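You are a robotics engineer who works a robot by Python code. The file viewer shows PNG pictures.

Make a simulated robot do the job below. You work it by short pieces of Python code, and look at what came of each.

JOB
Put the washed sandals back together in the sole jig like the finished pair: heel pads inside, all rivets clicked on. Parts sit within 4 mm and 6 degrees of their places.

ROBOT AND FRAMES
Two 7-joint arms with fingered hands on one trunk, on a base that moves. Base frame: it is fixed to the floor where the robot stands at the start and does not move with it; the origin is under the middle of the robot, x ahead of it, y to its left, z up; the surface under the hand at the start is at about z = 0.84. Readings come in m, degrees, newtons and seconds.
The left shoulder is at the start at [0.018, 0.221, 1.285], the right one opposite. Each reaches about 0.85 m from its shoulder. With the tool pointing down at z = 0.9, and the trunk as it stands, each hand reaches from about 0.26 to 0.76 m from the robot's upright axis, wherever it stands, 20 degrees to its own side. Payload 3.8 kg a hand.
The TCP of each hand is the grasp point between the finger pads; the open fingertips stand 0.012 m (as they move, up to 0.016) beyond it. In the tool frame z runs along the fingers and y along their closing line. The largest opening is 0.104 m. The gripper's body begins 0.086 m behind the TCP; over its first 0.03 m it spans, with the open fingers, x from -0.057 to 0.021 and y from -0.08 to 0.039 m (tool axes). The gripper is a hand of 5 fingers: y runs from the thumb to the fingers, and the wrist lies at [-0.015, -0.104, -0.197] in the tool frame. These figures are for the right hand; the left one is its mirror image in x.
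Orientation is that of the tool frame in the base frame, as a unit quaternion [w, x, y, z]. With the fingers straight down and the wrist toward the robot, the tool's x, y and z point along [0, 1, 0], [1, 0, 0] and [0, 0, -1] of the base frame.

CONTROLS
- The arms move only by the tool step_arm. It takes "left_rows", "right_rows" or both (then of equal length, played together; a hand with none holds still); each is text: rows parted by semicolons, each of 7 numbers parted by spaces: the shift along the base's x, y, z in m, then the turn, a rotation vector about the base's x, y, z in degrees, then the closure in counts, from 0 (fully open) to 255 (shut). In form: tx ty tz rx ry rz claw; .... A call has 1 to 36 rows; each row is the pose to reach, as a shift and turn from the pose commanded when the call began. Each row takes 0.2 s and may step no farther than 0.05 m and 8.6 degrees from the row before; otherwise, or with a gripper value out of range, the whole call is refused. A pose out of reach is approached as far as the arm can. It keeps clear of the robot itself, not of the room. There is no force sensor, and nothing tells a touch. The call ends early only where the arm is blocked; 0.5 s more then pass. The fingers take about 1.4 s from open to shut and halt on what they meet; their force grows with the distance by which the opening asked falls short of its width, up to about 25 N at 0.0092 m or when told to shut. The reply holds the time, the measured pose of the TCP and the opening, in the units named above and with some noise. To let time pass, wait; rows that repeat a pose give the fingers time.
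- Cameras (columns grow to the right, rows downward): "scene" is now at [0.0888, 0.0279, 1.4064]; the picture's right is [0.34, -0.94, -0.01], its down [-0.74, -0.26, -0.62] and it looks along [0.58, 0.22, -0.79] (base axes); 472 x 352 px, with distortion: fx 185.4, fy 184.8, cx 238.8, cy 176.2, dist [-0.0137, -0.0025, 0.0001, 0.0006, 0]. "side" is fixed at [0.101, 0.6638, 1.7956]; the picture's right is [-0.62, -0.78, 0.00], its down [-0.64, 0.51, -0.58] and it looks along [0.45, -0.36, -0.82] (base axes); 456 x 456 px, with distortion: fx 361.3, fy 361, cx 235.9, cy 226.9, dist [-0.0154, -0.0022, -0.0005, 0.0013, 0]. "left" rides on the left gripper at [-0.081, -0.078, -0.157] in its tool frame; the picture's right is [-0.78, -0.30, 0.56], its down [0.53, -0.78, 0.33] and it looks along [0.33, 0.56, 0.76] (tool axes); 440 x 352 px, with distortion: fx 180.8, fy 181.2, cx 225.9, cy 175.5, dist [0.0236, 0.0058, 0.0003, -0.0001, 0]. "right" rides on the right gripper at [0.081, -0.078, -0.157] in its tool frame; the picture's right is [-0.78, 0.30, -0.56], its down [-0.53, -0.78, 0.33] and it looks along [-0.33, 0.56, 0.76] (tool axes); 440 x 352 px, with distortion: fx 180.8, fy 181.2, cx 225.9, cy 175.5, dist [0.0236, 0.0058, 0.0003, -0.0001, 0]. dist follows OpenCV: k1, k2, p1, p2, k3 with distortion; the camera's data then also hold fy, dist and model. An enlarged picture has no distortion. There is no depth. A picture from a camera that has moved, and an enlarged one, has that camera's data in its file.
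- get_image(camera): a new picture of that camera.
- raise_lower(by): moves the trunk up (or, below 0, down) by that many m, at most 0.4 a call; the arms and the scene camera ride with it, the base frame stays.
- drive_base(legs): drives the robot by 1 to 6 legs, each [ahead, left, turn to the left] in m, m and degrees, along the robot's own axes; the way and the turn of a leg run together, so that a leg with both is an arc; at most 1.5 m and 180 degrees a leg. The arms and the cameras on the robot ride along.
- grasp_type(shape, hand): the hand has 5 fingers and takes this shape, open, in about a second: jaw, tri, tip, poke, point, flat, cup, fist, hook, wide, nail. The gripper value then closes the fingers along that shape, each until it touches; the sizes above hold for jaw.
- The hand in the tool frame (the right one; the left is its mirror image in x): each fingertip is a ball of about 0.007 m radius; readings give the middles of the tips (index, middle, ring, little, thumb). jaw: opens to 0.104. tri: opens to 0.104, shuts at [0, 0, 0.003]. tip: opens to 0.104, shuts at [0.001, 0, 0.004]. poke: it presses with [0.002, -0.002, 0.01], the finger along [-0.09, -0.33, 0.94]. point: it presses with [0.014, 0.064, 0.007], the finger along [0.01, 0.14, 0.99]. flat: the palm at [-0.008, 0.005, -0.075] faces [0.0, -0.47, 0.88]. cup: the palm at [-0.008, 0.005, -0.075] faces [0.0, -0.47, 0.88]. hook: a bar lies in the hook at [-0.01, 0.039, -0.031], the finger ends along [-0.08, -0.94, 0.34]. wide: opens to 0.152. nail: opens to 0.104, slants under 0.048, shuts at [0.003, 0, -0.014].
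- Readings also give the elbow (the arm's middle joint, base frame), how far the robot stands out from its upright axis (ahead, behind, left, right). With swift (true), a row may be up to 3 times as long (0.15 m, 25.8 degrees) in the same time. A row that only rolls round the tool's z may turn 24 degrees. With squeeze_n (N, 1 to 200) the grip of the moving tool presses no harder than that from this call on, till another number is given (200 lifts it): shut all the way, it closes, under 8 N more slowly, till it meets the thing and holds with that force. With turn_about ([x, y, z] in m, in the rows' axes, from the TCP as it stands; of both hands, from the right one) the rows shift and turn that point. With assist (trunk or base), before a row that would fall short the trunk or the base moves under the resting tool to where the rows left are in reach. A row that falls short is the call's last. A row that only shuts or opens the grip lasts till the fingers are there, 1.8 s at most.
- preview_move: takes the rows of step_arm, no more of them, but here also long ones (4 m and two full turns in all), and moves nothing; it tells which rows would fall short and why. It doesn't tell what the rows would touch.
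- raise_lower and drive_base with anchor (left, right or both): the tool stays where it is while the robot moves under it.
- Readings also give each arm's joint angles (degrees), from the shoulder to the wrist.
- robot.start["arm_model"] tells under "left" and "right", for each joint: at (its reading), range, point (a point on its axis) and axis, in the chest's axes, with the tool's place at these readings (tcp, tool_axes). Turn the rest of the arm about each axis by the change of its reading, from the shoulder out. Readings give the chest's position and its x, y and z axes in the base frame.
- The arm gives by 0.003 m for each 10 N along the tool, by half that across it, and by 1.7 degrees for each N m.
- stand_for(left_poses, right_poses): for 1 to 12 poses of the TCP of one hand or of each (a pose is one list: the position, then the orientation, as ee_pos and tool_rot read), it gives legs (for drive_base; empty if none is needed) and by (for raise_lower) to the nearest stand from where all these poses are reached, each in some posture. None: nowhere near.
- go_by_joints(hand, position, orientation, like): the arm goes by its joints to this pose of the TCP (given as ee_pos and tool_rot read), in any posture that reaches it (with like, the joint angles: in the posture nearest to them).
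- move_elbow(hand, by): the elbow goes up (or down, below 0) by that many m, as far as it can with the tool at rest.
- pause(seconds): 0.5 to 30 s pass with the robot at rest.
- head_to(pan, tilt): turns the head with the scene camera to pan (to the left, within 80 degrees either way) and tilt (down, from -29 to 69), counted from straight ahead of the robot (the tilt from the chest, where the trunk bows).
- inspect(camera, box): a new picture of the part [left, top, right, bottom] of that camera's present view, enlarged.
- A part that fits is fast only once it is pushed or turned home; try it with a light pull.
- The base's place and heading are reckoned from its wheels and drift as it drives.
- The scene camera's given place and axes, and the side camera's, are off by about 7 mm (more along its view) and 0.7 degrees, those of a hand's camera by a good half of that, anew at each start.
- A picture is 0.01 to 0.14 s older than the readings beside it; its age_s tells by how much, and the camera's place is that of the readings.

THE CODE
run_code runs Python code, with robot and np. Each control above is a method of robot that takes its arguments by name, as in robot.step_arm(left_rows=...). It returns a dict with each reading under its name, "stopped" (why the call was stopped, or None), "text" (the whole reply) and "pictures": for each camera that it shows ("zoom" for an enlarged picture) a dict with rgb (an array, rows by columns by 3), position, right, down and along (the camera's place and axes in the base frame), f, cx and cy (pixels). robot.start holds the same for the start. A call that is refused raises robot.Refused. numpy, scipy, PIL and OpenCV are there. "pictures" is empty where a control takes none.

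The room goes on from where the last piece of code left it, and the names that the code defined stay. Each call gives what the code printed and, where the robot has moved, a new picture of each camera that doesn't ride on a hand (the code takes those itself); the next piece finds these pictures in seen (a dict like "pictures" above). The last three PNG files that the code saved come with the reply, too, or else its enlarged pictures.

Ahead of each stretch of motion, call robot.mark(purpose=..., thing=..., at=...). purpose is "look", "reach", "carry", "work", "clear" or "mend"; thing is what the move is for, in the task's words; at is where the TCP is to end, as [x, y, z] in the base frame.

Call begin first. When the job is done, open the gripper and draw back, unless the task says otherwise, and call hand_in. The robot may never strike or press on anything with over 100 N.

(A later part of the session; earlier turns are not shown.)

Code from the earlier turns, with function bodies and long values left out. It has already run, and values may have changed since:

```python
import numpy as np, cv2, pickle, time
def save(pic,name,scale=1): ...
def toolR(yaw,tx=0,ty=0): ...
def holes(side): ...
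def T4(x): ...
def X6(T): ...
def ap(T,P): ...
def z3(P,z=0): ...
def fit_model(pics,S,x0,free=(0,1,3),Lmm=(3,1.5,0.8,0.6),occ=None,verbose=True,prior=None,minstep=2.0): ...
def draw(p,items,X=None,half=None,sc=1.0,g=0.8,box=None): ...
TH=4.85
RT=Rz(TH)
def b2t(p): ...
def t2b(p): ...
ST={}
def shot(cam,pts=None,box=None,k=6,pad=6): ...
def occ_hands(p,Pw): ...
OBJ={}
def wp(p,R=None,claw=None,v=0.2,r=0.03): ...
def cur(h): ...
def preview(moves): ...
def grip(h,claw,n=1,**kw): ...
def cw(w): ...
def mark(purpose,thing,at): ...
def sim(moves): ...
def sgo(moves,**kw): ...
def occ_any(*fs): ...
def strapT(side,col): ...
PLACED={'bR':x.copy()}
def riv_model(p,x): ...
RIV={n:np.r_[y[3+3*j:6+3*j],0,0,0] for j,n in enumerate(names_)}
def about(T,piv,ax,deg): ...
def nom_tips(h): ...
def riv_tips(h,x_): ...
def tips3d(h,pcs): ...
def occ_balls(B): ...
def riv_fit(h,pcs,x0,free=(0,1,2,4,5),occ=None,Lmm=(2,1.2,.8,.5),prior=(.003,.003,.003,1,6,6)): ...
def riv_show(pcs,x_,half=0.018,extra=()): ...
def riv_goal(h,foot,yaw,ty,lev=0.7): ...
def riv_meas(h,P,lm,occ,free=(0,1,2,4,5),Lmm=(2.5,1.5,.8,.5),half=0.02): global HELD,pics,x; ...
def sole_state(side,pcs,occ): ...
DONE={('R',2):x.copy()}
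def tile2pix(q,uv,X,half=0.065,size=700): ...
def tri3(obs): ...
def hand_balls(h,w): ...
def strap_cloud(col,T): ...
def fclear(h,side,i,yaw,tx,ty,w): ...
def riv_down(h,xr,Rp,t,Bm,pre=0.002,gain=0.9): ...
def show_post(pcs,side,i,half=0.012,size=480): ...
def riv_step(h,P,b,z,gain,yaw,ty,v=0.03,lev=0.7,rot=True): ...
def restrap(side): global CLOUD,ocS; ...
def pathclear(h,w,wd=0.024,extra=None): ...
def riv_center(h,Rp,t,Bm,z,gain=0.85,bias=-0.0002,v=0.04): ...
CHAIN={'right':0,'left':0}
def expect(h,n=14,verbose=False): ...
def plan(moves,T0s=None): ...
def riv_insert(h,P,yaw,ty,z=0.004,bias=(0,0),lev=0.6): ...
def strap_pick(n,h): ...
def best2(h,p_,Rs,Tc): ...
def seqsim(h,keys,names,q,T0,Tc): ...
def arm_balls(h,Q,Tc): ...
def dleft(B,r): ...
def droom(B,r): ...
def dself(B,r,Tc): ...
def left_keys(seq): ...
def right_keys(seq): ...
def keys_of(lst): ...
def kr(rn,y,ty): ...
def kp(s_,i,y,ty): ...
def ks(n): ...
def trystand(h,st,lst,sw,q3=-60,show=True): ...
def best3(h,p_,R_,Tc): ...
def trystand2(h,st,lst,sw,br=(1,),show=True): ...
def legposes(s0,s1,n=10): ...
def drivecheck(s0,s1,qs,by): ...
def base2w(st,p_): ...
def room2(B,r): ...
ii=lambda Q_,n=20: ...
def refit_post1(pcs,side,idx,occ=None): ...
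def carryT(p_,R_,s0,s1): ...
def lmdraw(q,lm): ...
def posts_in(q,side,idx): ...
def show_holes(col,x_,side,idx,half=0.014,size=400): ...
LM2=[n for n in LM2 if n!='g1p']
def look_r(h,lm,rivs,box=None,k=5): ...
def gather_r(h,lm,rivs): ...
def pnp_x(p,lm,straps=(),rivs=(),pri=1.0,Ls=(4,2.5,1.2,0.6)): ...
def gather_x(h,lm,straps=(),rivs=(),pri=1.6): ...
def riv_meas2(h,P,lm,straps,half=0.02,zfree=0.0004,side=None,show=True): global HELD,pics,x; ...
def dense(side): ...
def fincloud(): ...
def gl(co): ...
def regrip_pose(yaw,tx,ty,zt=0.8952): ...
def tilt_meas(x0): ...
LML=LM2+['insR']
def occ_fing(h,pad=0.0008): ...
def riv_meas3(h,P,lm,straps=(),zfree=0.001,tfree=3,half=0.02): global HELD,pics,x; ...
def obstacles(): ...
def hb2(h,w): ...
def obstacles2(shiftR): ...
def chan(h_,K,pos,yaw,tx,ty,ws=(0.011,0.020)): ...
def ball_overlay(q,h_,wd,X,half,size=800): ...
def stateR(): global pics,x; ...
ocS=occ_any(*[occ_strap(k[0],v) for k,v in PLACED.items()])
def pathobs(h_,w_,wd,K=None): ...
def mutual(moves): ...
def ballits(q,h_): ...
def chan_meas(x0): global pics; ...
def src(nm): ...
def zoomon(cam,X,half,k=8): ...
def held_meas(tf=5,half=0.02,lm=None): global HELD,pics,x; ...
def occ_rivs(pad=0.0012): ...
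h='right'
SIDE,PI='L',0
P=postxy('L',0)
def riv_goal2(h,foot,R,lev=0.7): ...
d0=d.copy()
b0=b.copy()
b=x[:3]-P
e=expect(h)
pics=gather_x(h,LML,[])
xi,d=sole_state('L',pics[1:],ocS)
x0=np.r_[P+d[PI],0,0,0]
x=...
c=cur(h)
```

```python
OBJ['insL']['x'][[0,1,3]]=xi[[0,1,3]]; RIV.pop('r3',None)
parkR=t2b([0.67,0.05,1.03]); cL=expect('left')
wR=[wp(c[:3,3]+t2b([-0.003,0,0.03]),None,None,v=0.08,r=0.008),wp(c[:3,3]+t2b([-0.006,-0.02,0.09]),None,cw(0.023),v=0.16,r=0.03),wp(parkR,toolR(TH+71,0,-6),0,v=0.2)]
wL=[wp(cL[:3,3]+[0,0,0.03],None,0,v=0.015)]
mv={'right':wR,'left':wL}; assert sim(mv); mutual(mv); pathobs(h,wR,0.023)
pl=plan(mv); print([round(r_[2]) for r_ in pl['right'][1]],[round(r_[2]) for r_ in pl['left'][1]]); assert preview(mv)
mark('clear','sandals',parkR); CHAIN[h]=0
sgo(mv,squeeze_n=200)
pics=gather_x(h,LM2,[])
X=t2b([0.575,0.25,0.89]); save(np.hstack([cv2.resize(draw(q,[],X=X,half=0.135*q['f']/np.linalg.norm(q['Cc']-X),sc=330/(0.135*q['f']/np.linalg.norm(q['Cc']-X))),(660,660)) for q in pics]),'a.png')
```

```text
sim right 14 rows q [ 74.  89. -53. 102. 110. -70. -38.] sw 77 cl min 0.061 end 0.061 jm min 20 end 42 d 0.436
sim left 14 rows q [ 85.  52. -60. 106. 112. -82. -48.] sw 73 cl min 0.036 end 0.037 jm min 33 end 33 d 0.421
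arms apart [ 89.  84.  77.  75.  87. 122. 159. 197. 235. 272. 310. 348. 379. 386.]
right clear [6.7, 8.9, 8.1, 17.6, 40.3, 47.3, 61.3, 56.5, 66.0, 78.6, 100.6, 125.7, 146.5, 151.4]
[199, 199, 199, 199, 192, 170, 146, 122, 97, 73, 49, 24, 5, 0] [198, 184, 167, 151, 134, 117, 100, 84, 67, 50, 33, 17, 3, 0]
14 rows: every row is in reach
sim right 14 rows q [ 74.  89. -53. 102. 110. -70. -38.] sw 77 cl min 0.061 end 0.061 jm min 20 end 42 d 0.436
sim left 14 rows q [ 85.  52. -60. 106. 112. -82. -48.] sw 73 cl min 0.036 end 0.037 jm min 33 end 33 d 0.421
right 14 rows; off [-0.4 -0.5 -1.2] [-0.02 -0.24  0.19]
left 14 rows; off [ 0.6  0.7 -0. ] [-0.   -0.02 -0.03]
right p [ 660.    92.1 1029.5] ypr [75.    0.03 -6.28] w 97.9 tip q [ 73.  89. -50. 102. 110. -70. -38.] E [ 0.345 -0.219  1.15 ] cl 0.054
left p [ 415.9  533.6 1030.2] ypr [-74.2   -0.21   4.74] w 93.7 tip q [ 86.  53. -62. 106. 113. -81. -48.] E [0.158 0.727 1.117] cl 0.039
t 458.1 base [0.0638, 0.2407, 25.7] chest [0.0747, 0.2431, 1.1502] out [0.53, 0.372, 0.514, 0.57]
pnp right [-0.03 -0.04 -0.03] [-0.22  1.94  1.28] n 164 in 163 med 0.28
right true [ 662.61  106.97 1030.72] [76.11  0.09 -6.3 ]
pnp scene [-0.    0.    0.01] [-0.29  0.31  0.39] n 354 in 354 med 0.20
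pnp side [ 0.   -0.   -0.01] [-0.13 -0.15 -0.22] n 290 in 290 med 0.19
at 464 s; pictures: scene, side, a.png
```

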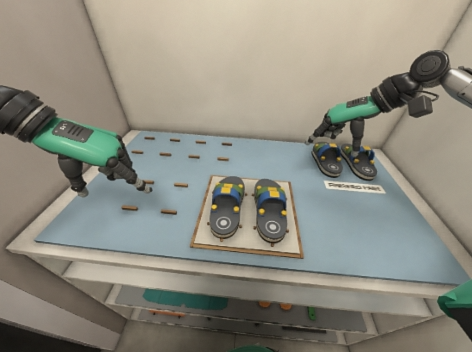

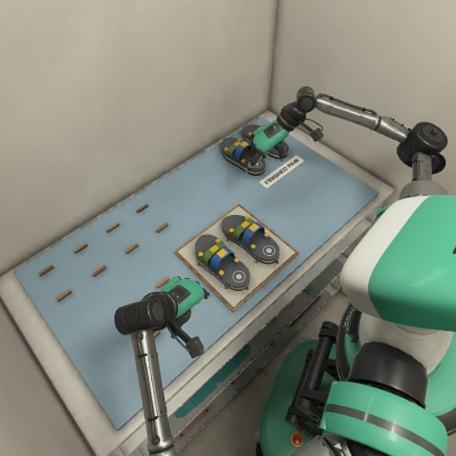

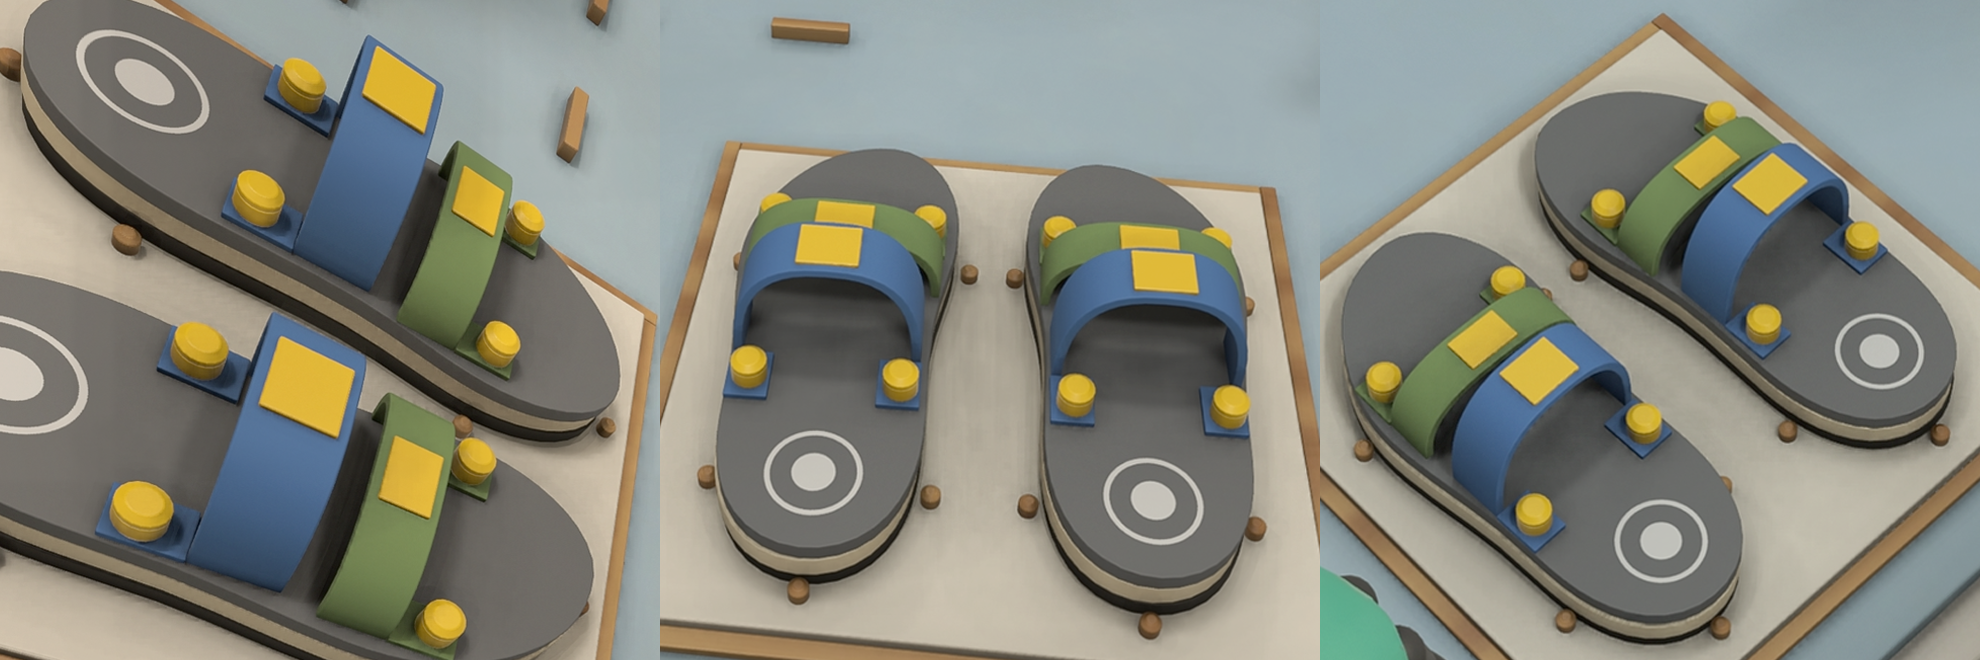

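```python
pl_=shot('left',box=[20,0,440,352],k=5)
try:
    pnp_x(pl_,LM2,[]); pcs4=pics+[pl_]
except Exception as ex: print(ex); pcs4=pics
pts=np.array([[-0.07,0],[0,0],[0.05,0],[0.12,0]])
for s_ in 'RL':
    xi,d=sole_state(s_,pics,ocS); OBJ['ins'+s_]['x'][[0,1,3]]=xi[[0,1,3]]
    print(s_,'insole',(b2t(xi[:3])*1000).round(1),'hd %.2f'%(xi[3]-TH),'tilt',xi[4:].round(2),'print',(b2t(OBJ['jig'+s_]['x'][:3])*1000).round(1),'%.2f'%(OBJ['jig'+s_]['x'][3]-TH))
    D=ap(T4(xi),z3(pts,0))-ap(T4(OBJ['jig'+s_]['x']),z3(pts,0)); print('   heel..toe off the print',(D@RT*1000)[:,:2].round(1).tolist())
    restrap(s_)
    for col in 'bg':
        xs=PLACED[col+s_]; xn=X6(strapT(s_,col)); print('   strap',col,'from nominal',((xs[:3]-xn[:3])@RT*1000).round(1),round(xs[3]-xn[3],1))
    for i in range(4):
        x0=np.r_[ap(T4(xi),np.r_[holes(s_)[i],0])[:2],0.8882,0,0,0]
        xx=fit_model(pics,riv_model,x0,free=(0,1,2),occ=occ_any(ocS,occ_hands),Lmm=(2,1.2,.8,.5),minstep=1.0,verbose=False); print('   rivet',i,((xx[:3]-np.r_[x0[:2],0.8877])@RT*1000).round(2))
print([k for k in OBJ])
def crop(q,X,half,n=640):
    h_=half*q['f']/np.linalg.norm(q['Cc']-X); return cv2.resize(draw(q,[],X=X,half=h_,sc=n/2/h_),(n,n))
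XF=t2b([0.86,-0.11,0.89]); X=t2b([0.575,0.25,0.89])
save(np.vstack([np.hstack([crop(q,XF,0.14) for q in pics[1:]]),np.hstack([crop(q,X,0.14) for q in pics[1:]])]),'a.png')
save(crop(pl_,X,0.14,900),'b.png')
```

```text
pnp left [ 0.03 -0.02 -0.03] [-0.12 -0.07 -0.11] n 310 in 310 med 0.19
[526.96 232.83 885.     6.04  -0.11   0.15] right n=203 in=165 med=0.40 | scene n=207 in=201 med=0.21 | side n=204 in=191 med=0.29
insole at the posts moved [[0.2, 0.2, 0.4], [-0.1, 0.1, 0.5], [0.3, -0.3, 0.1], [-0.1, -0.3, 0.3]]
R insole [544.8 187.4 885. ] hd 1.19 tilt [-0.11  0.15] print [544.6 187.  859.4] 0.09
   heel..toe off the print [[0.2, -0.9], [0.2, 0.4], [0.2, 1.4], [0.2, 2.7]]
[ 552.83  235.57  884.94 -173.72    0.02   -0.09] right n=193 in=156 med=0.30 | scene n=220 in=187 med=0.39 | side n=212 in=186 med=0.38
bR [-0.07 -0.08  0.   -0.31  0.    0.  ]
[588.04 239.13 885.44   5.09   0.01   0.14] right n=224 in=193 med=0.30 | scene n=122 in=102 med=0.21 | side n=192 in=167 med=0.25
gR [ 0.35 -0.23  0.    0.37  0.    0.  ]
   strap b from nominal [0.3 0.6 0.3] -0.2
   strap g from nominal [-0.1 -0.9  0.8] -1.4
   rivet 0 [-0.41 -0.92  1.15]
   rivet 1 [-0.32 -0.62  1.11]
   rivet 2 [-0.4  -0.88  1.07]
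   rivet 3 [-0.29 -0.51  0.98]
[514.52 357.21 884.85   5.24  -0.21   0.13] right n=205 in=189 med=0.20 | scene n=205 in=199 med=0.18 | side n=207 in=197 med=0.20
insole at the posts moved [[0.1, -0.0, 0.1], [0.1, -0.0, 0.3], [0.1, 0.0, -0.1], [0.1, 0.0, 0.1]]
L insole [542.9 312.4 884.8] hd 0.39 tilt [-0.21  0.13] print [544.5 311.9 859.4] 0.01
   heel..toe off the print [[-1.6, 0.1], [-1.6, 0.6], [-1.6, 0.9], [-1.6, 1.4]]
[ 540.17  361.36  884.82 -173.4    -0.13   -0.35] right n=203 in=162 med=0.39 | scene n=225 in=185 med=0.37 | side n=222 in=186 med=0.35
bL [-0.77  1.87  0.    0.31  0.    0.  ]
[575.97 363.24 885.3    4.92  -0.13   0.1 ] right n=228 in=202 med=0.34 | scene n=121 in=103 med=0.27 | side n=194 in=171 med=0.35
gL [-0.68  0.14  0.   -0.5   0.    0.  ]
   strap b from nominal [-0.6  1.8  0.2] 0.9
   strap g from nominal [-0.6  1.1  0.7] -0.7
   rivet 0 [0.05 0.34 0.97]
   rivet 1 [0.12 0.67 1.06]
   rivet 2 [0.16 0.46 0.92]
   rivet 3 [0.21 0.78 1.02]
['insL', 'insR', 'midL', 'midR', 'outL', 'outR', 'jigL', 'jigR', 'b1p', 'b2p', 'g1p', 'g2p', 'f1p', 'f2p', 'logoF1', 'logoF2', 'label', 'r2', 'r4', 'r5', 'plate', 'pad1', 'pad2']
at 466 s; pictures: a.png, b.png
```

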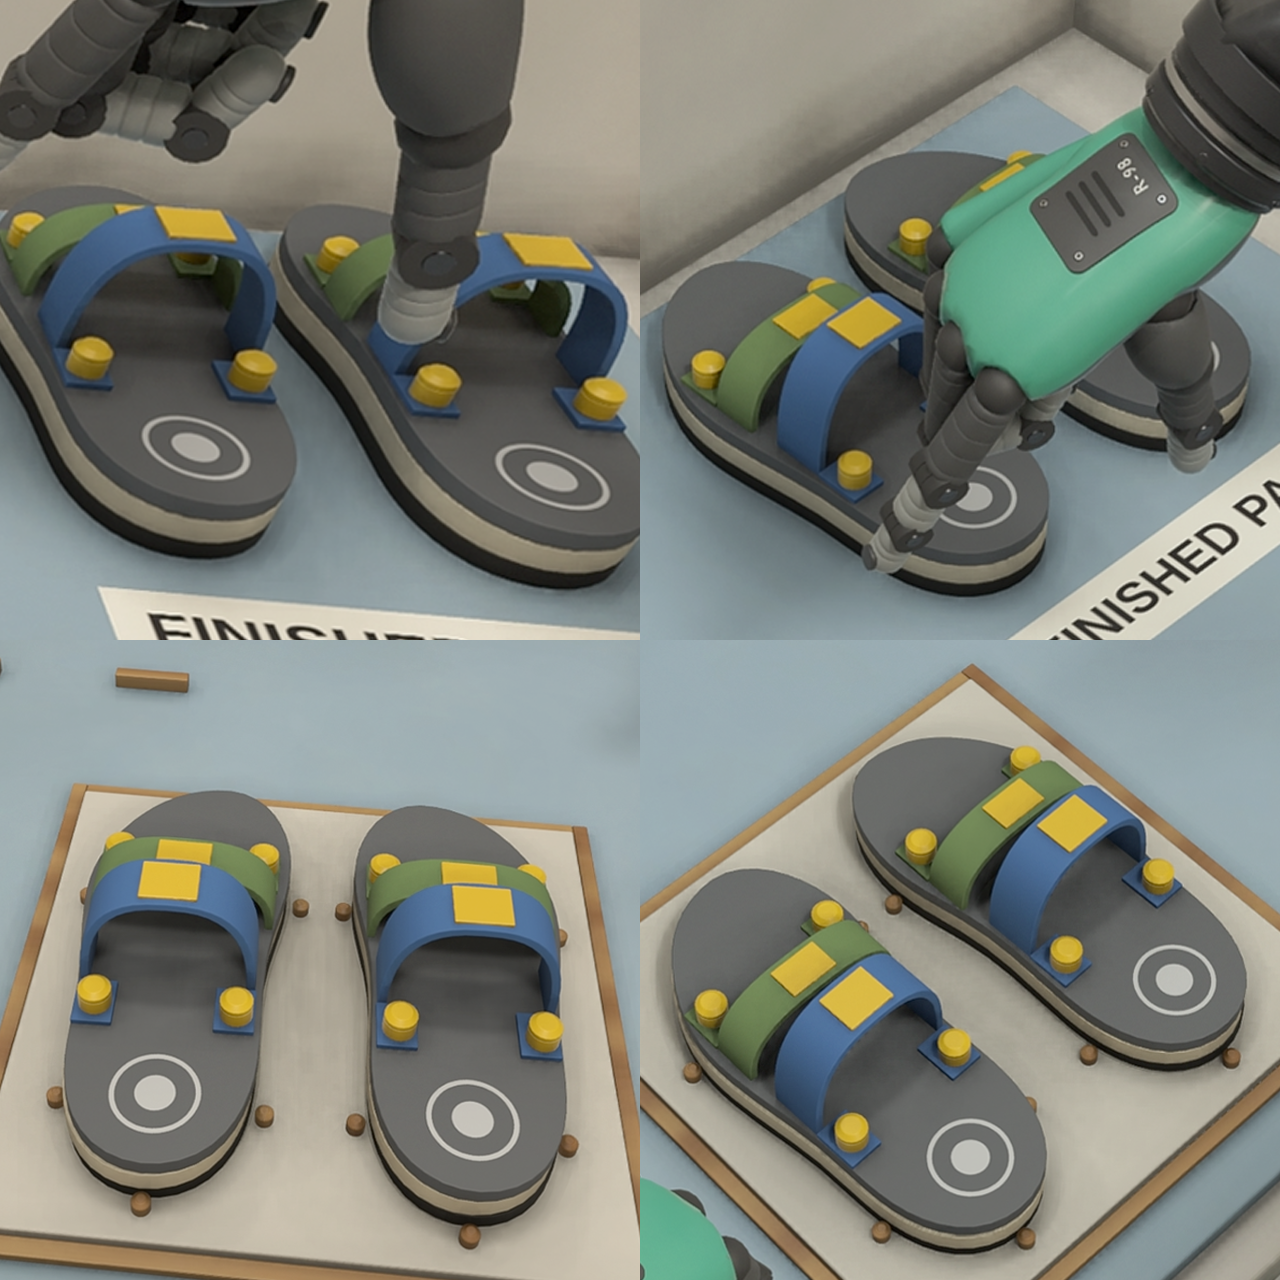

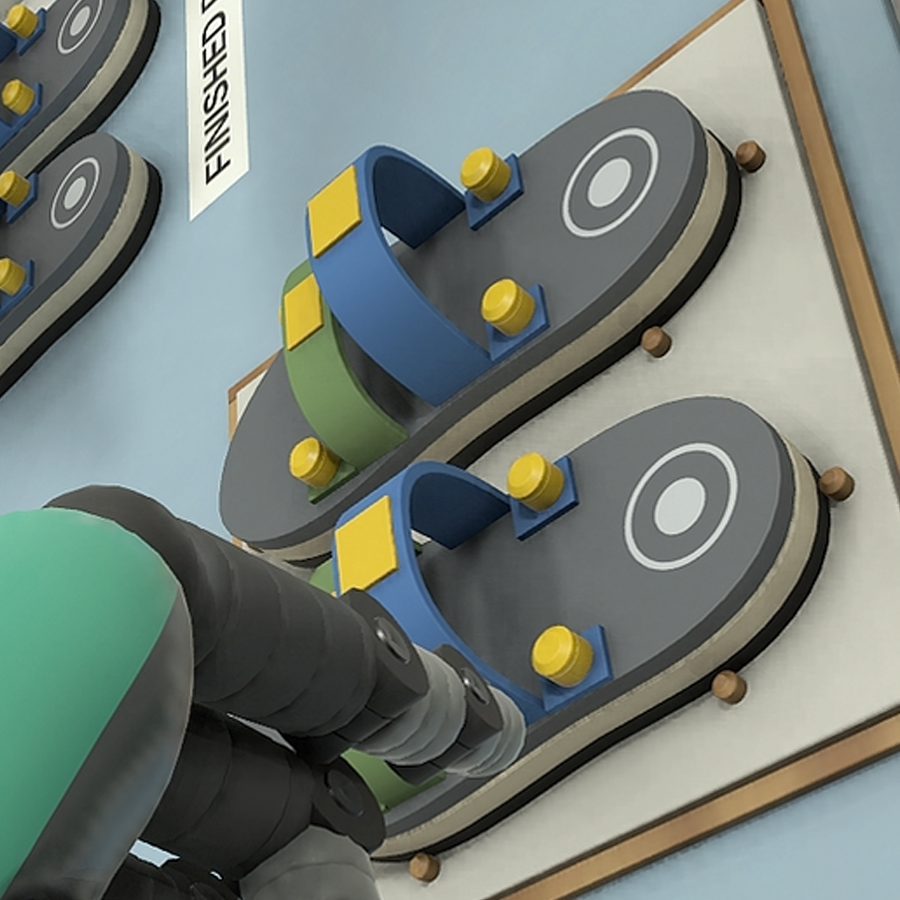

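Request:
hand_in()

```text
Handed in.
```

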